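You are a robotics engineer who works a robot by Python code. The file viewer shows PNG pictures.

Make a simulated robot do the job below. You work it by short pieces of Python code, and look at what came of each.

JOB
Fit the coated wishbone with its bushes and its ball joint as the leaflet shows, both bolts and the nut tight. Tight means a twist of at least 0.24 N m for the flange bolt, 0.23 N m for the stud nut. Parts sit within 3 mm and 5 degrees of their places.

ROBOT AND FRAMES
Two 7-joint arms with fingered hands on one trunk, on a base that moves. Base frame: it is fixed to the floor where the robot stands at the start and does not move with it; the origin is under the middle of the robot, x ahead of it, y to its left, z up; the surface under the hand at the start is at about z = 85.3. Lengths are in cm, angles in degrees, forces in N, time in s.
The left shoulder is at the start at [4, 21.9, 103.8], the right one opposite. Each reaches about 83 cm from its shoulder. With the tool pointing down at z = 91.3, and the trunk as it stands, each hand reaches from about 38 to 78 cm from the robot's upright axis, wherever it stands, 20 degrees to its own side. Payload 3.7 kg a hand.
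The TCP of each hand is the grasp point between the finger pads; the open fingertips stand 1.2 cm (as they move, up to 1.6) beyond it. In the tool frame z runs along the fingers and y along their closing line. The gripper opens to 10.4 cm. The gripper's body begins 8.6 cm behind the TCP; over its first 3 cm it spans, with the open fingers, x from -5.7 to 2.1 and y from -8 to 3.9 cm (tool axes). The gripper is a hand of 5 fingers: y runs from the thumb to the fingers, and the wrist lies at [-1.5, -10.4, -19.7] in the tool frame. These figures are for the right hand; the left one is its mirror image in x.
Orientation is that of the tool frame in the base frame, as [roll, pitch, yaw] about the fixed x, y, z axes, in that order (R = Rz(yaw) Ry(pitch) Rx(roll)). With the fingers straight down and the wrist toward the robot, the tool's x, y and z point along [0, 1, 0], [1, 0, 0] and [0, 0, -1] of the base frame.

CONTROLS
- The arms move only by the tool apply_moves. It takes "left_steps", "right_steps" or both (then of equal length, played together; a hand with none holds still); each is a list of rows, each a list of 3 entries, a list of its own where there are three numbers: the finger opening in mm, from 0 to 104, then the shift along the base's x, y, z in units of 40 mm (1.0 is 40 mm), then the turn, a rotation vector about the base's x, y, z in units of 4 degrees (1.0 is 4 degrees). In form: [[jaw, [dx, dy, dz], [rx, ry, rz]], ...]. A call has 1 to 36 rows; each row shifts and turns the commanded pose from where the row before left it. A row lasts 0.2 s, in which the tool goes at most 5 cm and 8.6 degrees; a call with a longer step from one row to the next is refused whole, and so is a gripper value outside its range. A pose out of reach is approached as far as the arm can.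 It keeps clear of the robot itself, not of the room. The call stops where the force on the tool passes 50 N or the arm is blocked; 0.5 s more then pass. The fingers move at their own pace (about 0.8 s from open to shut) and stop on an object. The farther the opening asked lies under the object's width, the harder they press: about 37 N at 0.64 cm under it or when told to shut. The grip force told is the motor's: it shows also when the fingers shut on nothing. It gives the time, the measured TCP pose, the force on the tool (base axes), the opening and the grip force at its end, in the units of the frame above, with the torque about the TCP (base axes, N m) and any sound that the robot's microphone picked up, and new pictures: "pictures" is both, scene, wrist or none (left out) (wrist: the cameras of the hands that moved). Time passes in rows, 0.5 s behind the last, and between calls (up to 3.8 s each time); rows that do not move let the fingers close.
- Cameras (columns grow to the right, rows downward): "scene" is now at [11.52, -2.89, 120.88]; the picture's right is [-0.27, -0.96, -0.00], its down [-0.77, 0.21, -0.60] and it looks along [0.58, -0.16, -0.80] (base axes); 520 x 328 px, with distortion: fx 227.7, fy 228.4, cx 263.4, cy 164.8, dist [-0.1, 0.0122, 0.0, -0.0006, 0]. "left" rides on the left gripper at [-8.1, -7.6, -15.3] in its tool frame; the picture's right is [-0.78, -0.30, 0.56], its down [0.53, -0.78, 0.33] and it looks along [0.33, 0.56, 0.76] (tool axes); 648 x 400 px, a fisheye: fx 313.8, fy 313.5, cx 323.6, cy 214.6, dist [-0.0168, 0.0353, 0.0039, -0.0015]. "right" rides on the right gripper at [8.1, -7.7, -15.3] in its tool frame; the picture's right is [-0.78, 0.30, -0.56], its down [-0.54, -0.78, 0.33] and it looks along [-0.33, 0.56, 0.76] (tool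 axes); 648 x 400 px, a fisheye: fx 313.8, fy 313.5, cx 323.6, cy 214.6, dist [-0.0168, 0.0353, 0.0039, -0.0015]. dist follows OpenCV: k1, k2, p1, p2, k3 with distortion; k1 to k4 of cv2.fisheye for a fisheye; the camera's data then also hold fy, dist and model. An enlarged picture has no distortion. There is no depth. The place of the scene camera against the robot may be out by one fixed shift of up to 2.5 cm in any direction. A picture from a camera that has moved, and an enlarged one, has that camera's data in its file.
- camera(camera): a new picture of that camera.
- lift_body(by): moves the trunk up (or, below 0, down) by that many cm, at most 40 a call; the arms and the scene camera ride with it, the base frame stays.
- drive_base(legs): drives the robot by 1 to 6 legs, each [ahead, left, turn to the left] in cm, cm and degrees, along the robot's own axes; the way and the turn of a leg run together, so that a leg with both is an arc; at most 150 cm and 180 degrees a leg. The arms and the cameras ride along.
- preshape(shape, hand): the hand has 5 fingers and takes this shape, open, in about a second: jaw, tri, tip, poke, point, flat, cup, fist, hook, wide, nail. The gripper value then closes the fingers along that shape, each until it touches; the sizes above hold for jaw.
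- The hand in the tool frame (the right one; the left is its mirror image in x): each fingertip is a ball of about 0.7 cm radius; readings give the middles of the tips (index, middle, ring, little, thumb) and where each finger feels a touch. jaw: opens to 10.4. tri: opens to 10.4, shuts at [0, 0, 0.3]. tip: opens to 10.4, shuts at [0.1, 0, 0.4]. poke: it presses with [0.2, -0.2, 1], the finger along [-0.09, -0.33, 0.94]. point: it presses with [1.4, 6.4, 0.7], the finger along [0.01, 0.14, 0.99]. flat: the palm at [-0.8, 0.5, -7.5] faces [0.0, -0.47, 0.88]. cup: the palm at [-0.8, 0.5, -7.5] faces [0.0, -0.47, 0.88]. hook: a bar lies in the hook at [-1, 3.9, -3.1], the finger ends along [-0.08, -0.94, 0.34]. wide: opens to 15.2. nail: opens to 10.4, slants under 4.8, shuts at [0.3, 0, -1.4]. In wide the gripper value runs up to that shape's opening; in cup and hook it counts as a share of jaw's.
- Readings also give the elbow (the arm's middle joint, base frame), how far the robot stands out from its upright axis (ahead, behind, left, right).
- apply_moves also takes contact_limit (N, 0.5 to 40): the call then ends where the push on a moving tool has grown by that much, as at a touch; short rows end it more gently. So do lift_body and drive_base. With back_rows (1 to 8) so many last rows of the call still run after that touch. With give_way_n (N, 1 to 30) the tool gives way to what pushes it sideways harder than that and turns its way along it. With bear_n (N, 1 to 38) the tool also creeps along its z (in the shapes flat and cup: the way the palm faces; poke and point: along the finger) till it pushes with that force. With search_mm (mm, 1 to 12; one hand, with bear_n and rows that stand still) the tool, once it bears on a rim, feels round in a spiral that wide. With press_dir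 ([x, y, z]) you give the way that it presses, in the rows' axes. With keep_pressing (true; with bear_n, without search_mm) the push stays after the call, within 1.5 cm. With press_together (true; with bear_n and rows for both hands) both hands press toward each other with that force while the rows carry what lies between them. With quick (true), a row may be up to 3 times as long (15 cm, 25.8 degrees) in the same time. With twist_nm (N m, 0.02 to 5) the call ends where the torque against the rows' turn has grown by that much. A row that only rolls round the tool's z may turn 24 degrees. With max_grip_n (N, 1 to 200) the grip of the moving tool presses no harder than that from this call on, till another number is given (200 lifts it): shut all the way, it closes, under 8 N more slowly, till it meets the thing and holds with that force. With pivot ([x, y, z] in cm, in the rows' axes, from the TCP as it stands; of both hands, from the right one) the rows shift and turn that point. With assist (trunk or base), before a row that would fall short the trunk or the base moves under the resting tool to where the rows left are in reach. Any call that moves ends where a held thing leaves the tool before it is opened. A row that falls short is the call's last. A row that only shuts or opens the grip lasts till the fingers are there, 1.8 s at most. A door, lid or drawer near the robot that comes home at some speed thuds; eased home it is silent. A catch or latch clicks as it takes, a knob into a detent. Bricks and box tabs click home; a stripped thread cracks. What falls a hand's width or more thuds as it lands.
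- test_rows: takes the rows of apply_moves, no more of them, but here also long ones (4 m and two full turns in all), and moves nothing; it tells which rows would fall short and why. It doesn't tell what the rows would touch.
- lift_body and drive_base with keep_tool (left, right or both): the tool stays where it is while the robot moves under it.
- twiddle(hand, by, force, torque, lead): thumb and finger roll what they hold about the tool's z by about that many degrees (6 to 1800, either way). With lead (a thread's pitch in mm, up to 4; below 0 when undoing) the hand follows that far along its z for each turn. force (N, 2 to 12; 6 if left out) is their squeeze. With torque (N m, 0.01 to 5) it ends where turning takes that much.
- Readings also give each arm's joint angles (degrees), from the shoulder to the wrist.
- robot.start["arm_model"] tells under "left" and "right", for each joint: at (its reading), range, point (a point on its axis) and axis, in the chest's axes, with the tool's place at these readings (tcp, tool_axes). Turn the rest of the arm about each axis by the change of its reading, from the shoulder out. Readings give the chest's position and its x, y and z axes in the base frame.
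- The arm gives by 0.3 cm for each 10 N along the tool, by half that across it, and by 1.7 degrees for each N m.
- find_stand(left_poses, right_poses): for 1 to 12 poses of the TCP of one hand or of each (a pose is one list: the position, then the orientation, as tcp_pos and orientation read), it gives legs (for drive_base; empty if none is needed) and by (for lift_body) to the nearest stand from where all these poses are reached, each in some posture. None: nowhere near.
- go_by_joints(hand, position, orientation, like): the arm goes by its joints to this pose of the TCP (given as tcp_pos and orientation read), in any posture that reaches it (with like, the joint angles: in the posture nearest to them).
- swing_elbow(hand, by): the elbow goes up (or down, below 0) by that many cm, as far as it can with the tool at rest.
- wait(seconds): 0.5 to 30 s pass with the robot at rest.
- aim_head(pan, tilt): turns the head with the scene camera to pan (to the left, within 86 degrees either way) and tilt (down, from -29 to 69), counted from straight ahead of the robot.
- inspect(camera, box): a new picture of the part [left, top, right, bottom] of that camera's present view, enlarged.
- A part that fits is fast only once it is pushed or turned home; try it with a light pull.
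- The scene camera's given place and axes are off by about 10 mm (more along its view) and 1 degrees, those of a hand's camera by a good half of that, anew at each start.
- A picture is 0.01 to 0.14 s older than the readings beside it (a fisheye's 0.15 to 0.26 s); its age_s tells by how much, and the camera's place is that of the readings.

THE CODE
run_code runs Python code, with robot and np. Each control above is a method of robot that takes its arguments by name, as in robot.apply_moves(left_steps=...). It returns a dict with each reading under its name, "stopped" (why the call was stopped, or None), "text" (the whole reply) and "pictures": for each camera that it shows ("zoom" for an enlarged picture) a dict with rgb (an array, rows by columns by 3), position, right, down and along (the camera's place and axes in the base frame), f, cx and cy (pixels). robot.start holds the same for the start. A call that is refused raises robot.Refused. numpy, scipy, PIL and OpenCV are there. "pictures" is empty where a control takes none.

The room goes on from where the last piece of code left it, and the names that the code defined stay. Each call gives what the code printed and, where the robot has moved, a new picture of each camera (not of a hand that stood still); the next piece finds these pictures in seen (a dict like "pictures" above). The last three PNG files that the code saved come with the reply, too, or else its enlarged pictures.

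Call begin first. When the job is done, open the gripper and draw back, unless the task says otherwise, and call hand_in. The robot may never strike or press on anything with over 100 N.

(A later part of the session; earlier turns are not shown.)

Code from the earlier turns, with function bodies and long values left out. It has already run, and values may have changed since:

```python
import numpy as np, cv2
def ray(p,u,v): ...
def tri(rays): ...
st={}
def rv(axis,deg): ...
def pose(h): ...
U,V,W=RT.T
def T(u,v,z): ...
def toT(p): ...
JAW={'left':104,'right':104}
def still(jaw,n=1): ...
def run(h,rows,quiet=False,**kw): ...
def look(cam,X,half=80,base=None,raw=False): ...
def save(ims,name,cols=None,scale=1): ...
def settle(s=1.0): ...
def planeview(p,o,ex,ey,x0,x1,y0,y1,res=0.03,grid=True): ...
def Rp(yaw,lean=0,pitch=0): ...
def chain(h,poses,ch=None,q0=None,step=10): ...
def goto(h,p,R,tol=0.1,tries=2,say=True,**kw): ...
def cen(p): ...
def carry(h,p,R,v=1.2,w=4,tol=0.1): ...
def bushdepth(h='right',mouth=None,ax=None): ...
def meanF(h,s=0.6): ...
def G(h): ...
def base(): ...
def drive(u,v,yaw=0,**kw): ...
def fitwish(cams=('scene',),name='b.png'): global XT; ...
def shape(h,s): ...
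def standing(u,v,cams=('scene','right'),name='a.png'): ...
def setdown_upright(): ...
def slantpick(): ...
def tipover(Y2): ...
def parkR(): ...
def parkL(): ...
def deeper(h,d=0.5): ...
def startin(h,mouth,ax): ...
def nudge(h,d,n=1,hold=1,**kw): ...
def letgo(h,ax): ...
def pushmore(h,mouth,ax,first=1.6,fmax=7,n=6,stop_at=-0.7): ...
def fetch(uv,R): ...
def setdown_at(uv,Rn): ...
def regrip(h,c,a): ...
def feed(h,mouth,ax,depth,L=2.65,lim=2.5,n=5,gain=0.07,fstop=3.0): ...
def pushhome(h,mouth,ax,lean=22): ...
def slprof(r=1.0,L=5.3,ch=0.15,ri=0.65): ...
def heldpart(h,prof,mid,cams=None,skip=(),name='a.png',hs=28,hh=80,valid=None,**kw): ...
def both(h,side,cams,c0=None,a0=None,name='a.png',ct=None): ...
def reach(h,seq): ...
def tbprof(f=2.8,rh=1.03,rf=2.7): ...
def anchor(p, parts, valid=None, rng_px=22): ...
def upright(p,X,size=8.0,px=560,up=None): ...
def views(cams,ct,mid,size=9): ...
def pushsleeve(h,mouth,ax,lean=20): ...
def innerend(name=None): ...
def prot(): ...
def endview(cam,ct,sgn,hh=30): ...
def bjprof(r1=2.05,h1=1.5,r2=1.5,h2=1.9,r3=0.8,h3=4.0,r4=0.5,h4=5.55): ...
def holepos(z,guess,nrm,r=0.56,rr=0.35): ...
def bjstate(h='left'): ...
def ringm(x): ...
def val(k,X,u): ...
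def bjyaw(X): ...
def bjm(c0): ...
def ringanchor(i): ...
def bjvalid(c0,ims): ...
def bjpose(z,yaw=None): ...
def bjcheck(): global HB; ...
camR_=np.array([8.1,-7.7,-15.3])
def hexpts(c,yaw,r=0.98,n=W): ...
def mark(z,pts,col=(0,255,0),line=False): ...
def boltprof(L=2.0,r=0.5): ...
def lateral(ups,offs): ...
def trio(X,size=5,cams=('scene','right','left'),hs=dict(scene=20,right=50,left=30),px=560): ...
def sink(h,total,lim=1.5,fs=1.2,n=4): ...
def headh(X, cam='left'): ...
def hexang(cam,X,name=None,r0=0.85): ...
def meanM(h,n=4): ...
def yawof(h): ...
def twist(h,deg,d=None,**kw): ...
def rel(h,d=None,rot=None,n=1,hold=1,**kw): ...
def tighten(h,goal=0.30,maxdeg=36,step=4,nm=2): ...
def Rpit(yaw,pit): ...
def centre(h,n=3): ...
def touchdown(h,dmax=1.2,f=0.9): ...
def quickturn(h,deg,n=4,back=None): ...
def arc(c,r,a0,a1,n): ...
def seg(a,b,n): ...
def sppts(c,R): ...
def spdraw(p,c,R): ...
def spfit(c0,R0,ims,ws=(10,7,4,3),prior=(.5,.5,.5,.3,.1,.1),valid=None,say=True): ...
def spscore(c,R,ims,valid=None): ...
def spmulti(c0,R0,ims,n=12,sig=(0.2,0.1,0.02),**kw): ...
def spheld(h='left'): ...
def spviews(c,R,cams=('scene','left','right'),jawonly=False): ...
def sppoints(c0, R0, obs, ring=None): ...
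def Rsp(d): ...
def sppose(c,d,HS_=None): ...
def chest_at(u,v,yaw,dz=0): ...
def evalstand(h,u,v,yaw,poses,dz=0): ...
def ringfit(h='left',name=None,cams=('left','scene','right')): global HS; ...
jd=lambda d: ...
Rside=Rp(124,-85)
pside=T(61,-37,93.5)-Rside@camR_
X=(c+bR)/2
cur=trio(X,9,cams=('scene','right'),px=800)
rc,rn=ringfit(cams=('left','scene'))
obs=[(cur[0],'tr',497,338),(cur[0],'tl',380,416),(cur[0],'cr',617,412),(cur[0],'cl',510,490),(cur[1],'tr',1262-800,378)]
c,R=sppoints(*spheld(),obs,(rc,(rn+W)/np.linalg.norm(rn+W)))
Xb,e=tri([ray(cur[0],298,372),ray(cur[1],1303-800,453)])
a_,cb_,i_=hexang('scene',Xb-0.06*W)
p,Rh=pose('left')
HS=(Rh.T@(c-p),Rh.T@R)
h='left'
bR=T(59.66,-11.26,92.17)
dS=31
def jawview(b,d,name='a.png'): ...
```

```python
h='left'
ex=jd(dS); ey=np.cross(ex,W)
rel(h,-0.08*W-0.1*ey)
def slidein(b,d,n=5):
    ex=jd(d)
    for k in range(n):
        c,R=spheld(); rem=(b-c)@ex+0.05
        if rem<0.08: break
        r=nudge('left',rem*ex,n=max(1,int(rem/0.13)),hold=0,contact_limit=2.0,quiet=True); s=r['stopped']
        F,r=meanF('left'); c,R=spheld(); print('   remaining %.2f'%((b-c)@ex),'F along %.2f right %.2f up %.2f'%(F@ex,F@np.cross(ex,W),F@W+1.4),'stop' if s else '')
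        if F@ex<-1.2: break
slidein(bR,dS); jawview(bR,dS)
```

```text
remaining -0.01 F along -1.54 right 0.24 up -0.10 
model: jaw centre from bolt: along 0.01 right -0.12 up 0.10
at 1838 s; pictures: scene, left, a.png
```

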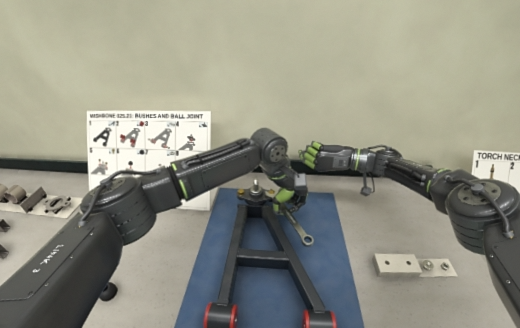

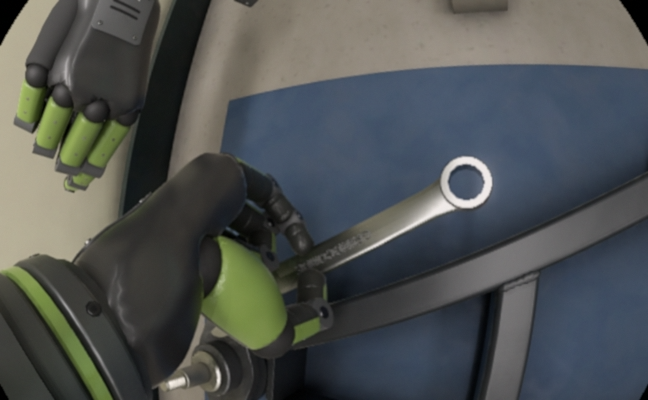

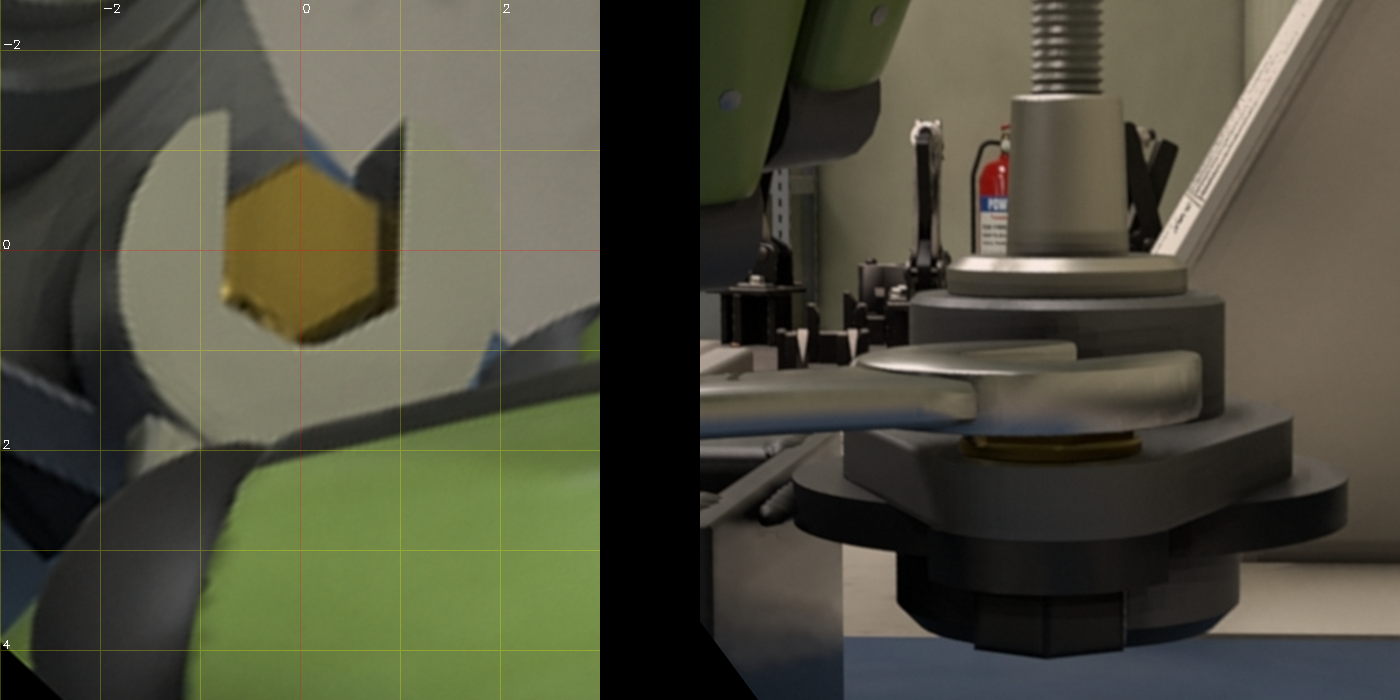

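```python
def boltM(b,n=3):
    M,F,r=meanM('left',n); p,_=pose('left'); return M@W+np.cross((p-b)/100,F)@W,F
def swing(b,deg,extra_=None,n=2):
    p,_=pose('left'); rows=[]
    for k in range(n):
        q=b+rv(W,-deg/n)@(p-b); d=q-p+(0 if extra_ is None else extra_/n); p=q
        rows.append([float(JAW['left']),[float(x) for x in d/4],[0,0,float(-deg/n/4)]])
    r=run('left',rows+still(JAW['left'],1),quiet=True)
    for l in r['text'].split('\n'):
        if 'heard' in l or l.startswith('stopped'): print('   >',l)
    return r
def shaftdir(): x=toT(spheld()[1][:,0]); return np.degrees(np.arctan2(x[1],x[0]))
def wrench(b,goal=0.33,maxdeg=30,step=5):
    d0=shaftdir(); log=[]
    while True:
        t,F=boltM(b,2)
        if t>goal-0.1: t2,F=boltM(b,4); t=(2*t+4*t2)/6
        x=spheld()[1][:,0]; x=x-(x@W)*W
        print('   turned %.1f'%(d0-shaftdir()),'twist %.3f'%t,'F along %.2f across %.2f up %.2f'%(F@x,F@np.cross(x,W),F@W+1.4),'open',st['left_opening'])
        log.append((d0-shaftdir(),t))
        if t>=goal or d0-shaftdir()>=maxdeg-0.5 or st['left_opening']<0.3 or (len(log)>2 and t<max(l[1] for l in log)-0.08): return log
        e=np.clip((F@x+0.6)*0.05,-0.08,0.08)*x+(np.clip((F@W+1.4)*0.05,-0.06,0.06)*W if abs(F@W+1.4)>0.6 else 0)
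        r=swing(b,step if t<goal-0.06 else step/2,e)
        if r['stopped']: return log
logR=wrench(bR,0.33,maxdeg=25)
jawview(bR,shaftdir())
```

```text
turned 0.0 twist -0.012 F along -1.22 across 0.90 up 0.46 open 0.82
   turned 4.8 twist 0.040 F along 0.92 across 1.12 up 0.01 open 0.83
   turned 9.8 twist 0.047 F along -0.29 across 1.38 up 0.21 open 0.83
   turned 14.8 twist 0.057 F along -1.90 across 1.33 up 0.39 open 0.83
   turned 20.0 twist 0.040 F along -0.62 across 1.42 up 0.39 open 0.83
   turned 24.9 twist 0.062 F along 1.34 across 1.78 up -0.06 open 0.83
model: jaw centre from bolt: along -0.05 right -0.06 up -0.18
at 1848 s; pictures: scene, left, a.png
```

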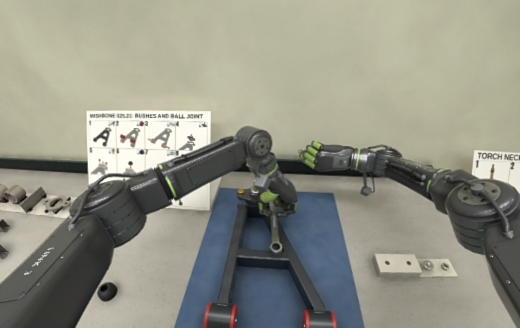

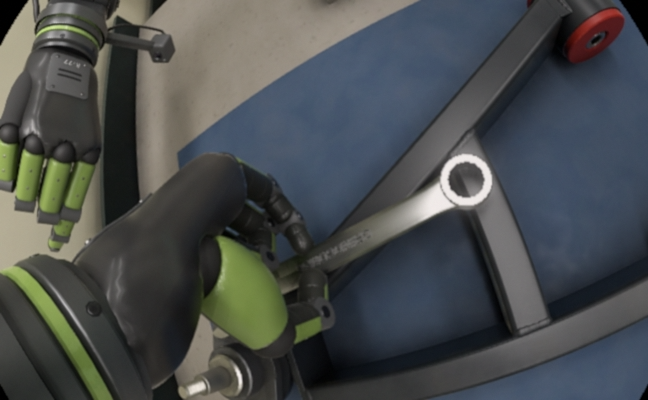

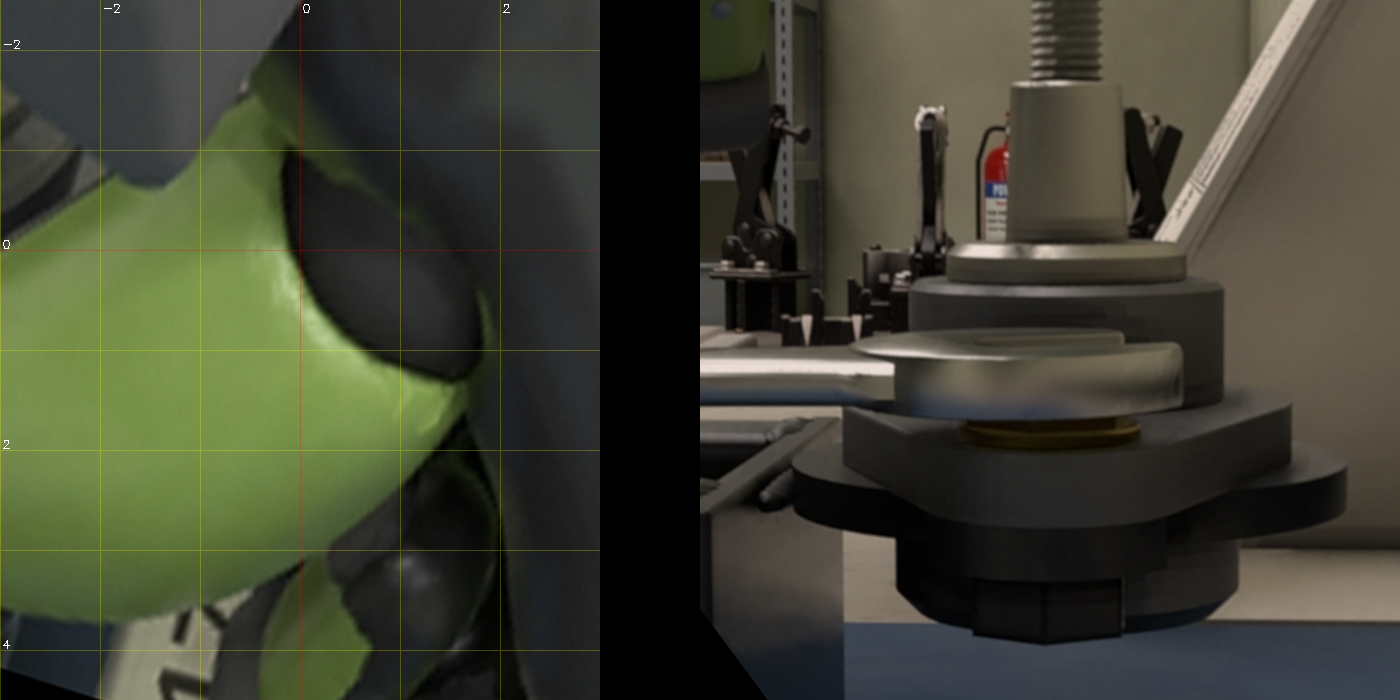

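```python
logR+=wrench(bR,0.33,maxdeg=35)
jawview(bR,shaftdir())
```

```text
turned 0.0 twist 0.046 F along 1.51 across 1.65 up -0.23 open 0.83
   turned 5.2 twist 0.033 F along -0.77 across 1.55 up -0.09 open 0.83
   turned 10.1 twist 0.096 F along -1.50 across 1.45 up -0.05 open 0.86
   turned 14.9 twist 0.086 F along -0.77 across 1.93 up 0.01 open 0.86
   turned 19.9 twist 0.111 F along -0.38 across 1.72 up -0.21 open 0.86
   turned 25.2 twist 0.110 F along -0.70 across 1.76 up 0.05 open 0.86
   turned 30.0 twist 0.228 F along -0.22 across 2.96 up -0.15 open 0.87
   turned 35.1 twist 0.226 F along -1.96 across 3.23 up -0.10 open 0.87
model: jaw centre from bolt: along -0.06 right -0.23 up 0.07
at 1865 s; pictures: scene, left, a.png
```

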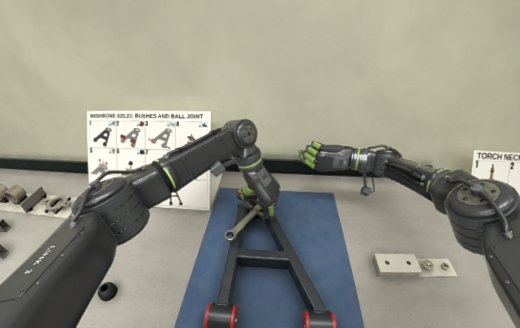

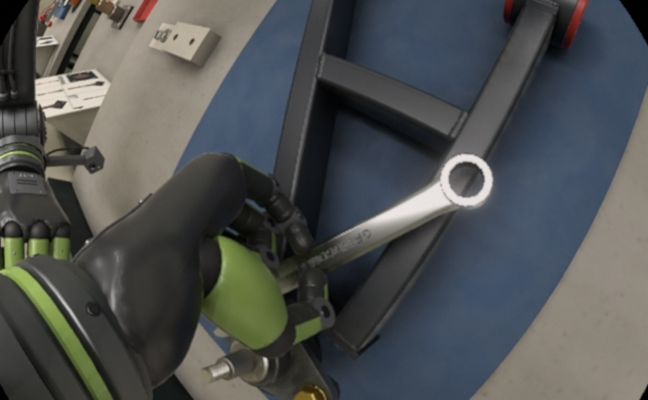

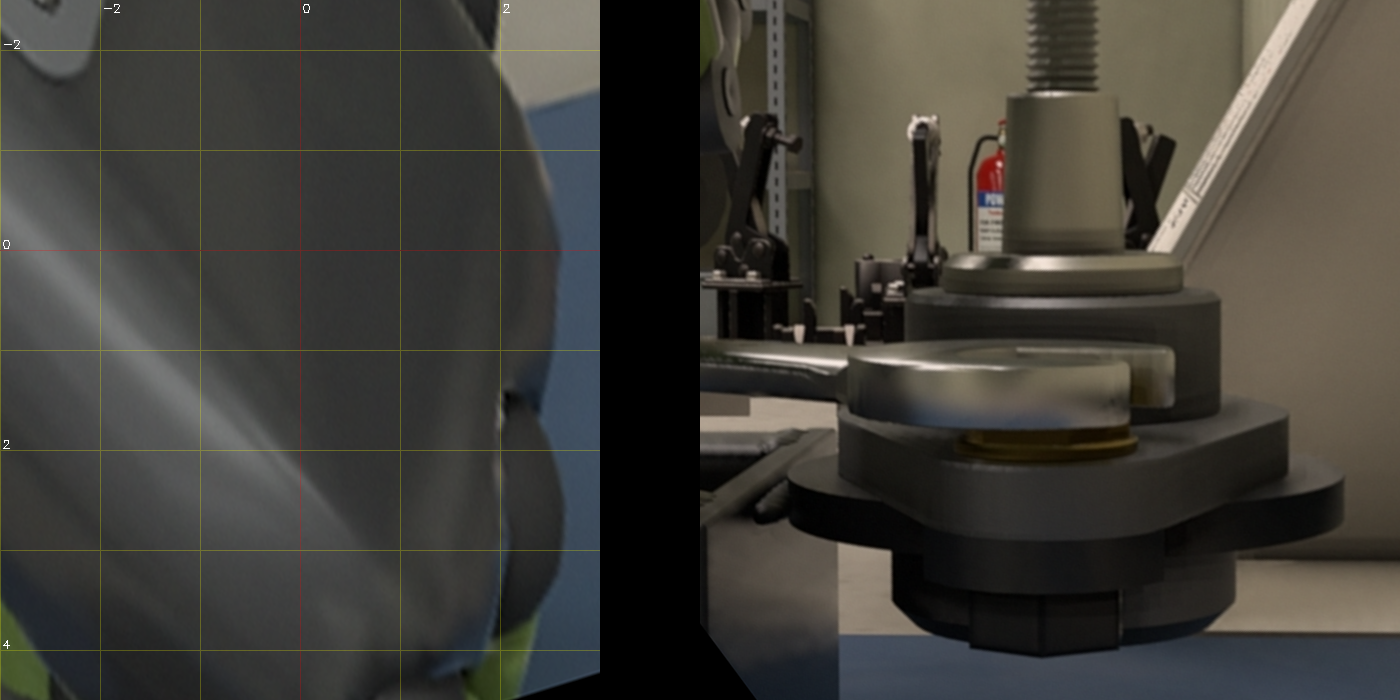

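```python
def offbolt(b):
    for k in range(4):
        t,F=boltM(b,2); print('   unload: twist %.3f'%t)
        if t<0.04: break
        swing(b,-2.5 if t>0.12 else -1.5)
    ex=jd(shaftdir()); r=nudge('left',-2.6*ex,n=12,hold=1,contact_limit=3,quiet=True); print('   off',r['stopped'])
    if r['stopped']: raise RuntimeError('jaw stuck')
    rel('left',1.3*W,n=3)
offbolt(bR)
carry('left',*sppose(bR-3.4*jd(5)+1.3*W,5),v=1,w=4,tol=1)
carry('left',*sppose(bR-3.4*jd(35)+1.1*W,35),v=1,w=4,tol=0.2); settle(0.7)
a_,cb_,i_=hexang('scene',bR-0.12*W); print(a_,toT(cb_))
c,R=spheld(); cur=trio((c+bR)/2,9,cams=('scene','right'),px=800)
save([spdraw(p_,c,R) for p_ in cur]+[i_],'a.png')
```

```text
unload: twist 0.200
   unload: twist 0.020
   off None
left at [ 48.05 -13.04  92.26] err 0.11 cm 0.0 deg [ 78.  16. -77.  76.  86. -77. -26.] F [-0.31  0.32 -2.2 ] 
left at [ 50.72 -18.63  92.09] err 0.16 cm 0.4 deg [ 79.   7. -79.  68.  74. -74.   7.] F [-0.06  0.19 -1.  ] 
18.0 [ 59.66 -11.26  92.05]
at 1876 s; pictures: scene, left
```

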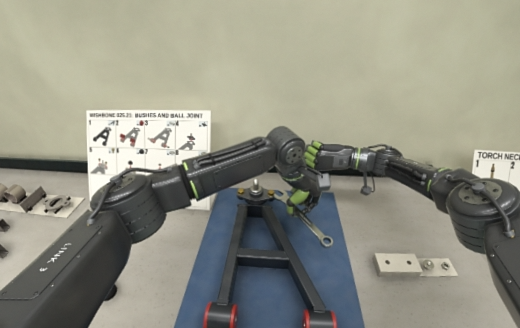

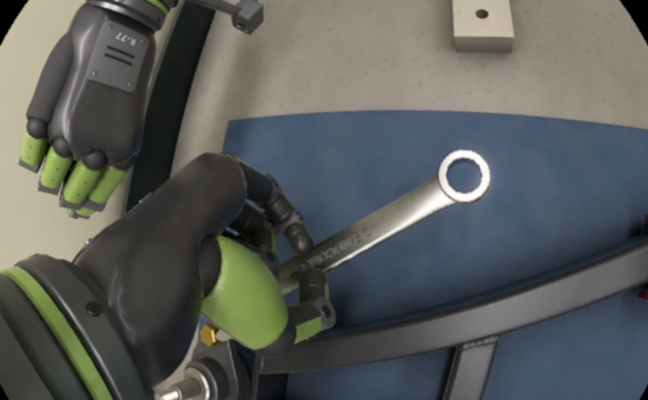

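```python
h='left'
dS=33
carry(h,*sppose(bR-2.6*jd(dS)+0.8*W,dS),v=0.5,tol=0.15)
goto(h,*sppose(bR-2.5*jd(dS)-0.08*W,dS),v=0.3,tol=0.08,contact_limit=2); settle(0.6)
jawview(bR,dS)
```

```text
left at [ 50.82 -17.72  91.88] err 0.11 cm 0.2 deg [ 80.   8. -80.  68.  76. -73.   4.] F [-0.14  0.79 -1.5 ] 
left at [ 51.03 -17.62  90.74] err 0.22 cm 0.5 deg [ 79.   8. -80.  68.  76. -72.   3.] F [ 0.6   0.08 -1.3 ] 
model: jaw centre from bolt: along -2.51 right 0.14 up -0.22
at 1882 s; pictures: scene, left, a.png
```

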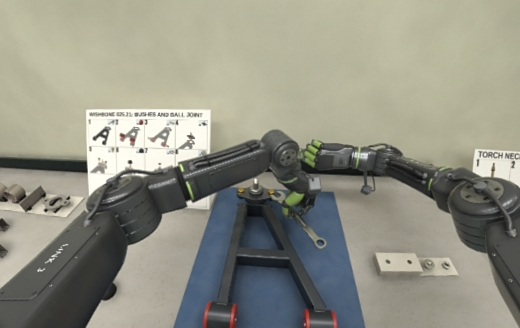

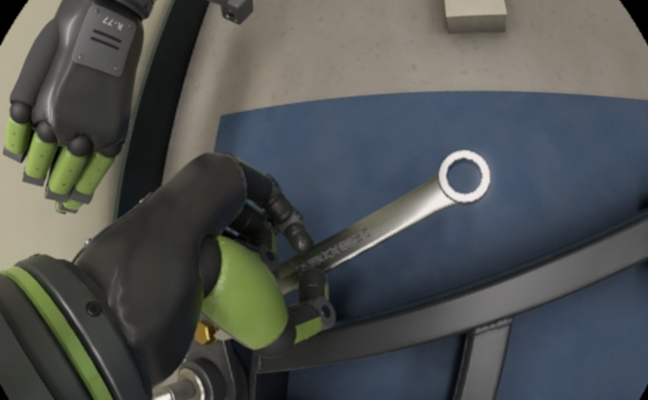

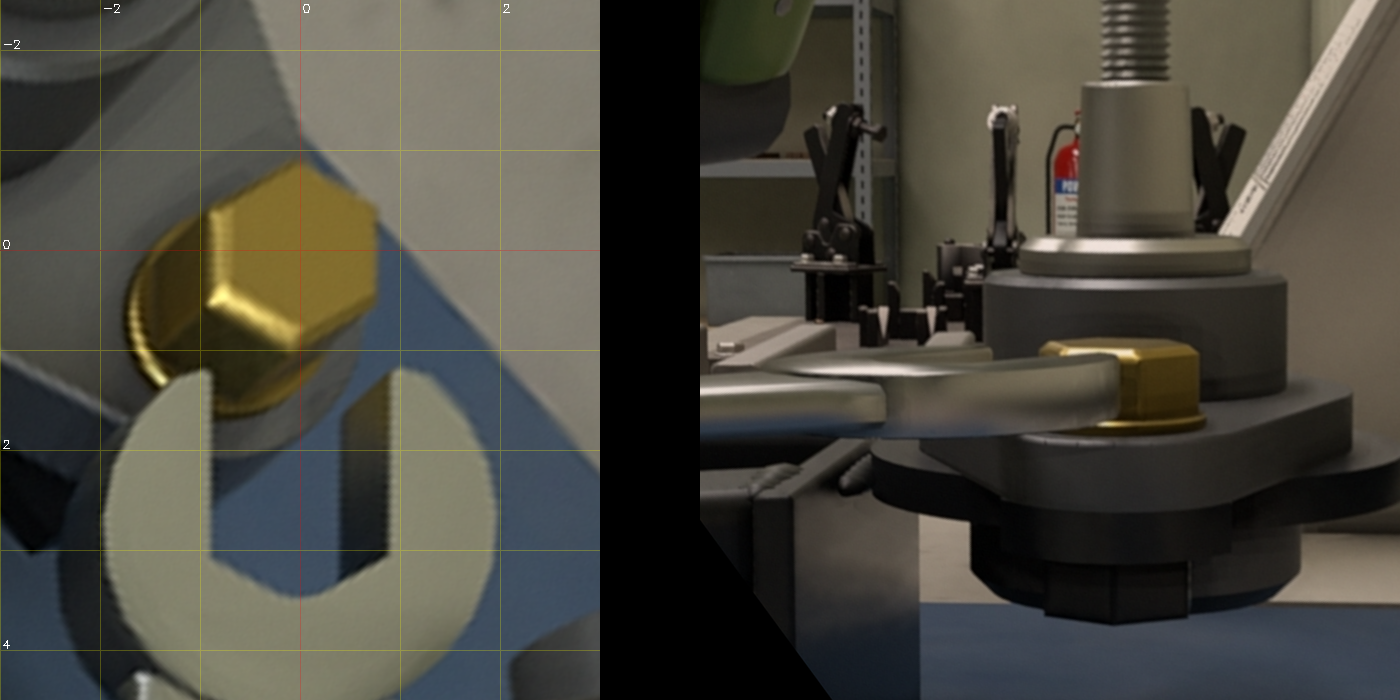

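```python
h='left'
ex=jd(dS); ey=np.cross(ex,W)
rel(h,0.18*W-0.13*ey)
slidein(bR,dS); jawview(bR,dS,'b.png')
c,R=spheld()
if (bR-c)@ex<0.25:
    logR2=wrench(bR,0.33,maxdeg=36,step=4)
    jawview(bR,shaftdir())
```

```text
remaining -0.02 F along -1.34 right -0.42 up 0.55 stop
model: jaw centre from bolt: along 0.02 right -0.06 up 0.02
   turned 0.0 twist -0.006 F along -1.38 across 0.02 up 0.25 open 0.88
   turned 3.6 twist 0.414 F along -0.86 across 4.41 up -0.11 open 0.94
model: jaw centre from bolt: along -0.11 right 0.01 up 0.11
at 1893 s; pictures: scene, left, b.png, a.png
```

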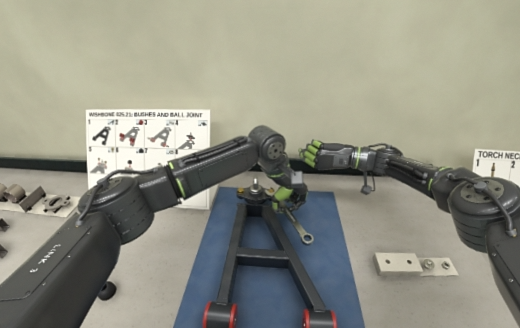

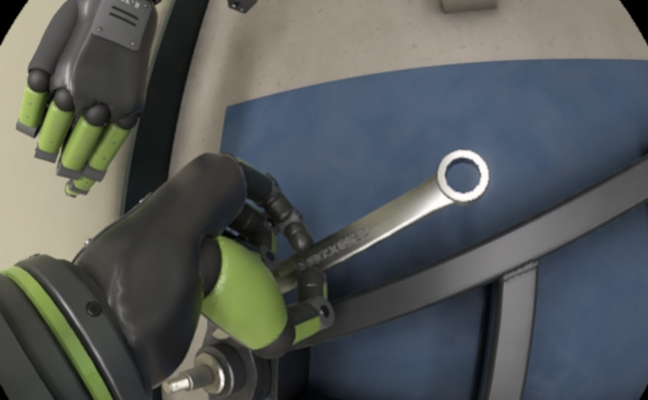

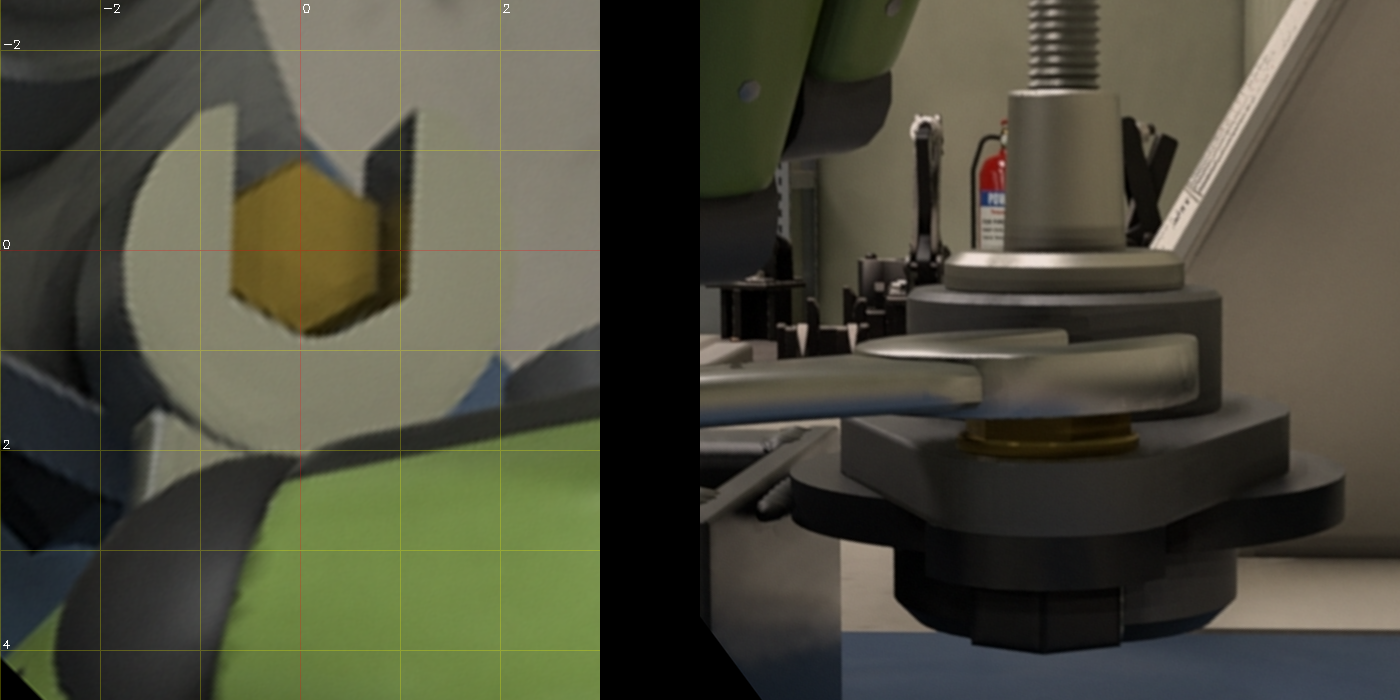

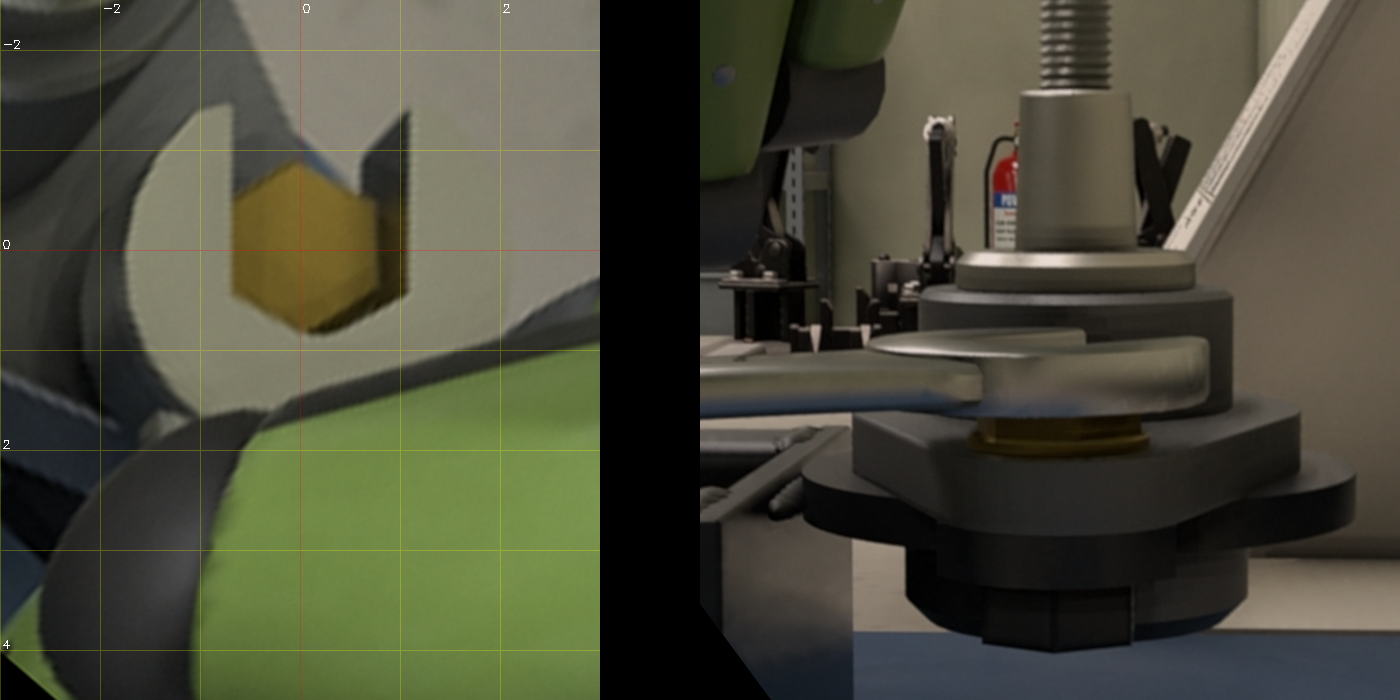

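```python
h='left'
t,F=boltM(bR,6); r=settle(0.5); print('twist %.3f'%t,toT(F),r.get('left_touch'))
zz=trio(spheld()[0]-8.3*spheld()[1][:,0],10,cams=('scene','right','left'),px=600)
offbolt(bR); settle(0.7)
a_,cb_,i_=hexang('scene',bR-0.12*W); print(a_,toT(cb_))
save(zz,'a.png'); save([i_],'b.png')
```

```text
twist 0.396 [ 1.39 -4.22 -1.32] [[-0.29, 0.8, -1.18], None, None, None, [0.04, -0.94, -0.74]]
   unload: twist 0.425
   unload: twist 0.057
   unload: twist 0.015
   off None
19.0 [ 59.7  -11.26  92.05]
at 1905 s; pictures: scene, left, a.png, b.png
```

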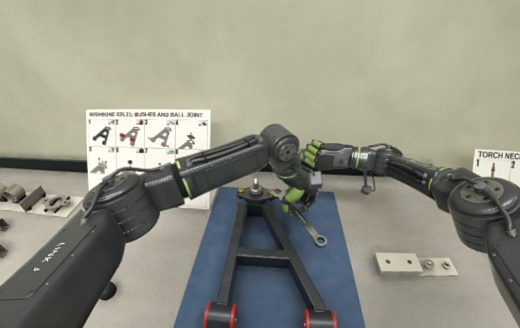

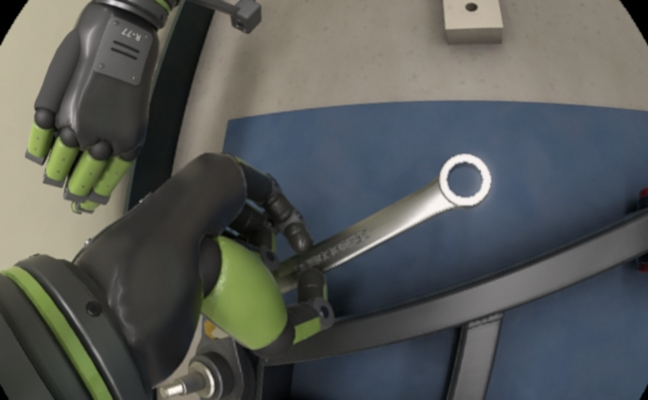

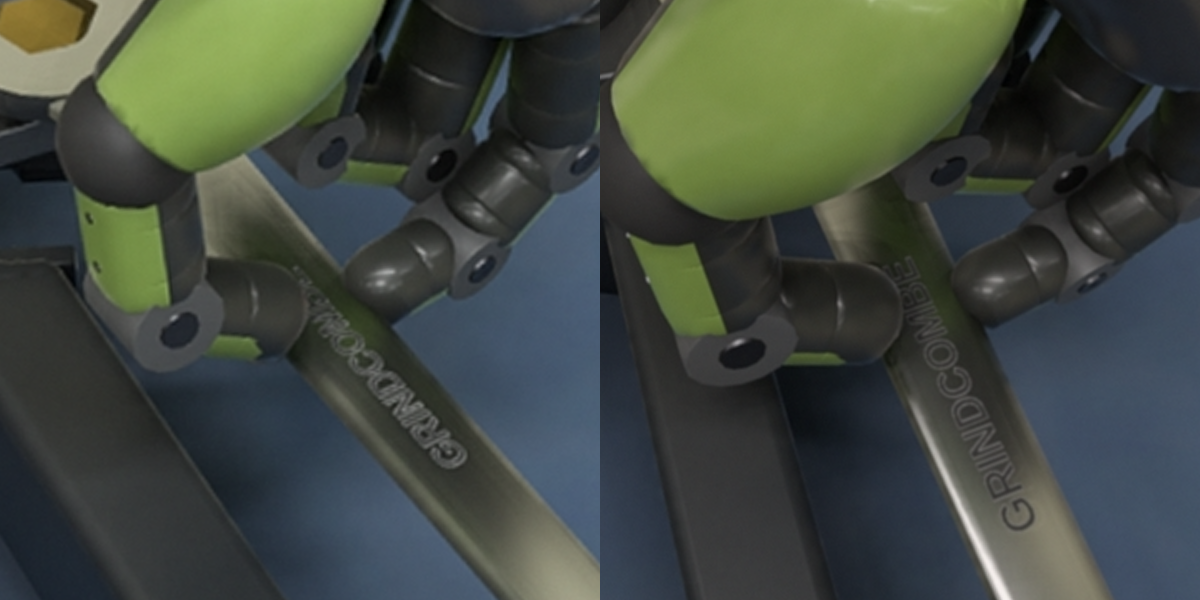

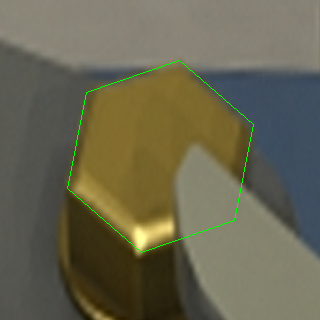

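```python
h='left'
aL,cL,iL=hexang('scene',T(59.8,-2.3,92.05)); print(aL,toT(cL))
bL=np.r_[cL[:2],92.17]+0.03*U; dS=((aL+90+30)%60-30)-15; print('shaft',dS)
carry(h,*sppose(T(54.5,-11.5,93.8),10),v=1.2,w=4,tol=1)
carry(h,*sppose(bL-4.5*jd(dS)+1.4*W,dS),v=1.2,w=4,tol=0.3)
carry(h,*sppose(bL-2.7*jd(dS)+0.8*W,dS),v=0.6,tol=0.15)
goto(h,*sppose(bL-2.5*jd(dS),dS),v=0.3,tol=0.08,contact_limit=2)
# right camera: higher and farther forward, to see past the stud
Rv=Rp(135,-60); pv=T(67,-33,104)-Rv@camR_; print(toT(pv))
chain('right',[(pv,Rv)])
settle(0.6); jawview(bL,dS); save([iL]+trio(bL-1*U,9,cams=('left',)),'b.png')
```

```text
-30.0 [59.86 -2.26 92.05]
shaft -15.0
left at [ 46.18 -12.89  92.82] err 0.20 cm 0.3 deg [ 78.  19. -77.  83.  84. -77. -16.] F [ 0.14  0.57 -1.  ] 
left at [47.4   0.15 92.23] err 0.24 cm 0.4 deg [ 76.  32. -73.  81.  95. -86. -56.] F [ 0.03  1.26 -2.4 ] 
left at [49.23  0.   91.72] err 0.12 cm 0.4 deg [ 76.  29. -73.  75.  94. -86. -59.] F [ 0.41  0.02 -0.5 ] 
left at [49.25  0.11 91.03] err 0.16 cm 0.4 deg [ 76.  29. -73.  74.  94. -86. -60.] F [-0.92 -0.07 -2.  ] 
[ 73.79 -15.32 103.36]
   [  88.   -0. -123.    2.   11.   80.   18.] err 5.9 margin 0 (0) elbow [ 33. -33. 115.] wrist [ 63. -34. 115.]
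model: jaw centre from bolt: along -2.63 right -0.07 up -0.02
at 1917 s; pictures: scene, left, a.png, b.png
```

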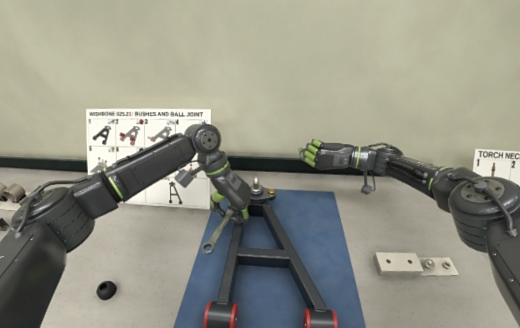

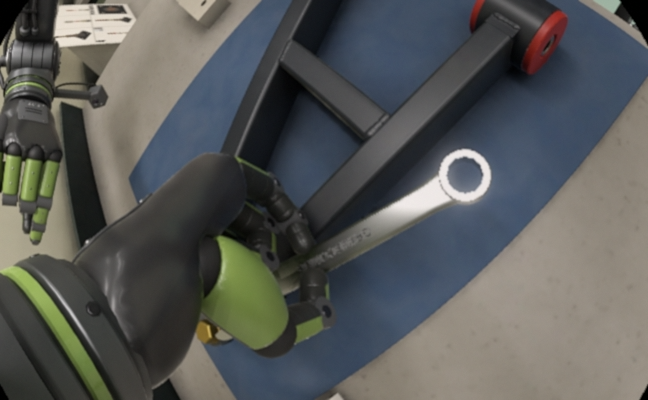

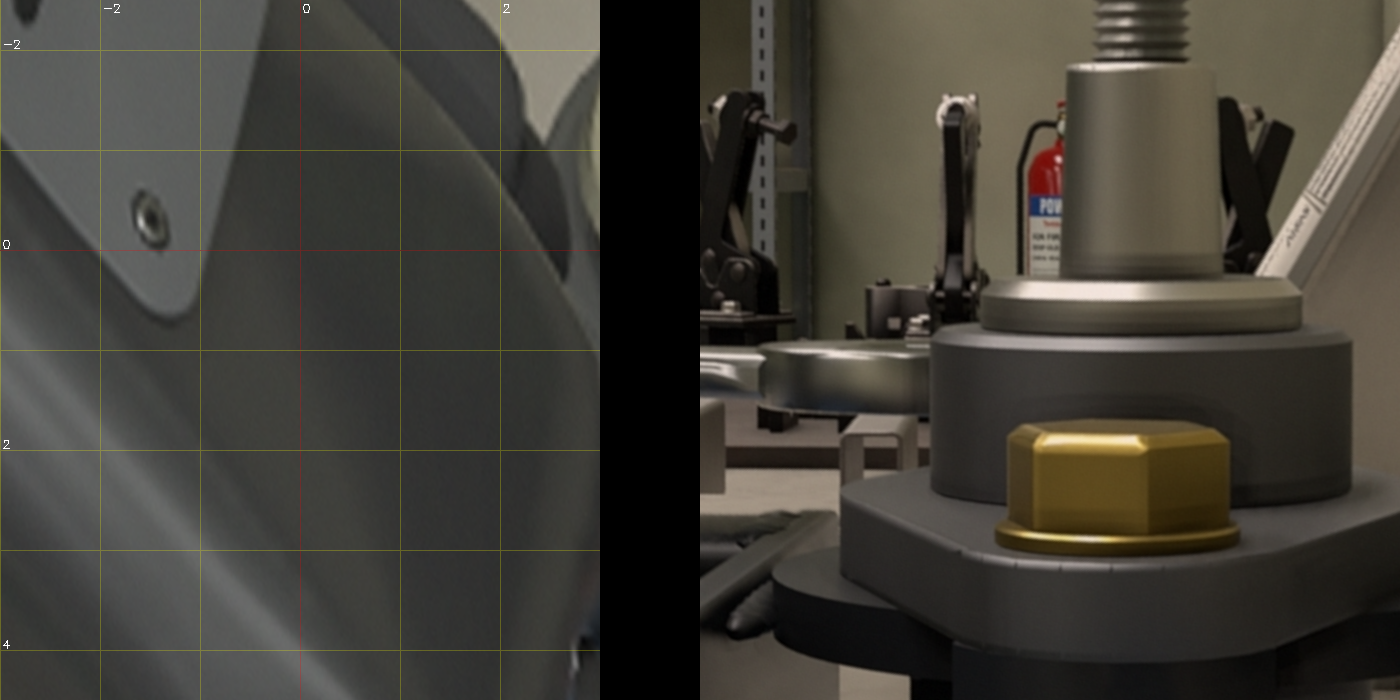

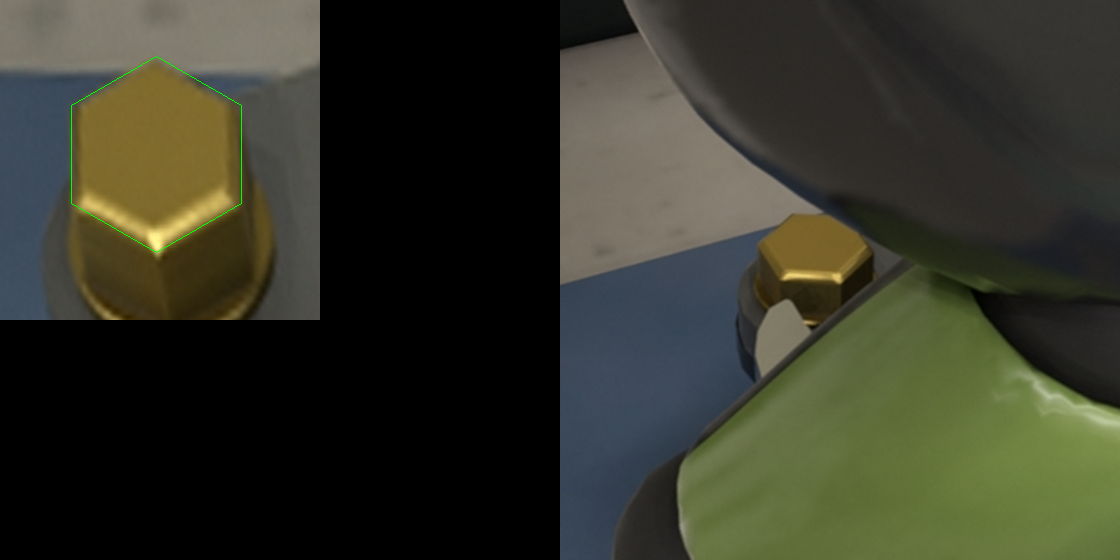

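```python
def jawviewL(b,d,name='a.png',extra_=[]):
    c,R=spheld(); z=look('left',(c+b)/2,40); ex=jd(d); ey=np.cross(ex,W)
    im=planeview(z,b-0.04*W,ey,-ex,-3,3,-2.5,4.5,res=0.01); save([im]+extra_,name); print('model: jaw centre from bolt: along %.2f right %.2f up %.2f'%((c-b)@ex,(c-b)@ey,(c-b)@W))
jawviewL(bL,dS)
```

```text
model: jaw centre from bolt: along -2.63 right -0.07 up -0.02
at 1917 s; pictures: a.png
```

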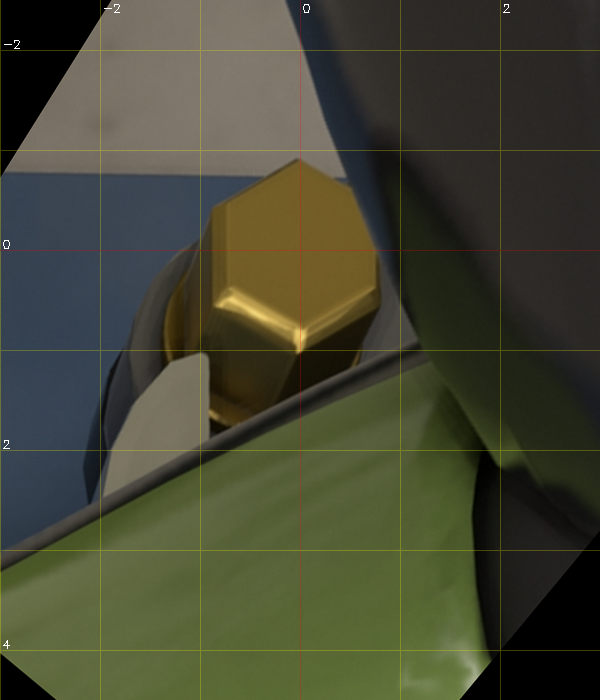

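```python
h='left'
ex=jd(dS); ey=np.cross(ex,W)
rel(h,0.06*ey)
slidein(bL,dS); settle(0.5); jawview(bL,dS,'b.png')
c,R=spheld()
if (bL-c)@ex<0.3:
    logL=wrench(bL,0.33,maxdeg=20,step=1.6)
    jawview(bL,shaftdir())
```

```text
remaining 0.28 F along -0.48 right -0.27 up 0.52 stop
   remaining 0.15 F along -1.41 right 0.02 up -0.10 stop
model: jaw centre from bolt: along -0.15 right -0.12 up 0.05
   turned 0.0 twist 0.026 F along -1.33 across 0.34 up 0.21 open 0.9
   turned 1.4 twist 0.069 F along -0.06 across 0.58 up 0.34 open 0.91
   turned 2.9 twist 0.197 F along -0.39 across 1.72 up 0.44 open 0.91
   turned 4.6 twist 0.302 F along 0.90 across 2.47 up 0.14 open 0.91
   turned 5.2 twist 0.256 F along -2.43 across 2.27 up 0.53 open 0.91
   turned 7.0 twist 0.284 F along 0.24 across 2.38 up 0.24 open 0.91
   turned 7.6 twist 0.320 F along -2.88 across 2.97 up 0.45 open 0.91
   turned 8.8 twist 0.316 F along -0.64 across 2.76 up 0.24 open 0.91
   turned 9.2 twist 0.307 F along -0.81 across 2.62 up 0.14 open 0.91
   turned 10.2 twist 0.338 F along -2.82 across 2.87 up 0.52 open 0.91
model: jaw centre from bolt: along -0.23 right 0.15 up -0.01
at 1956 s; pictures: scene, left, b.png, a.png
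```

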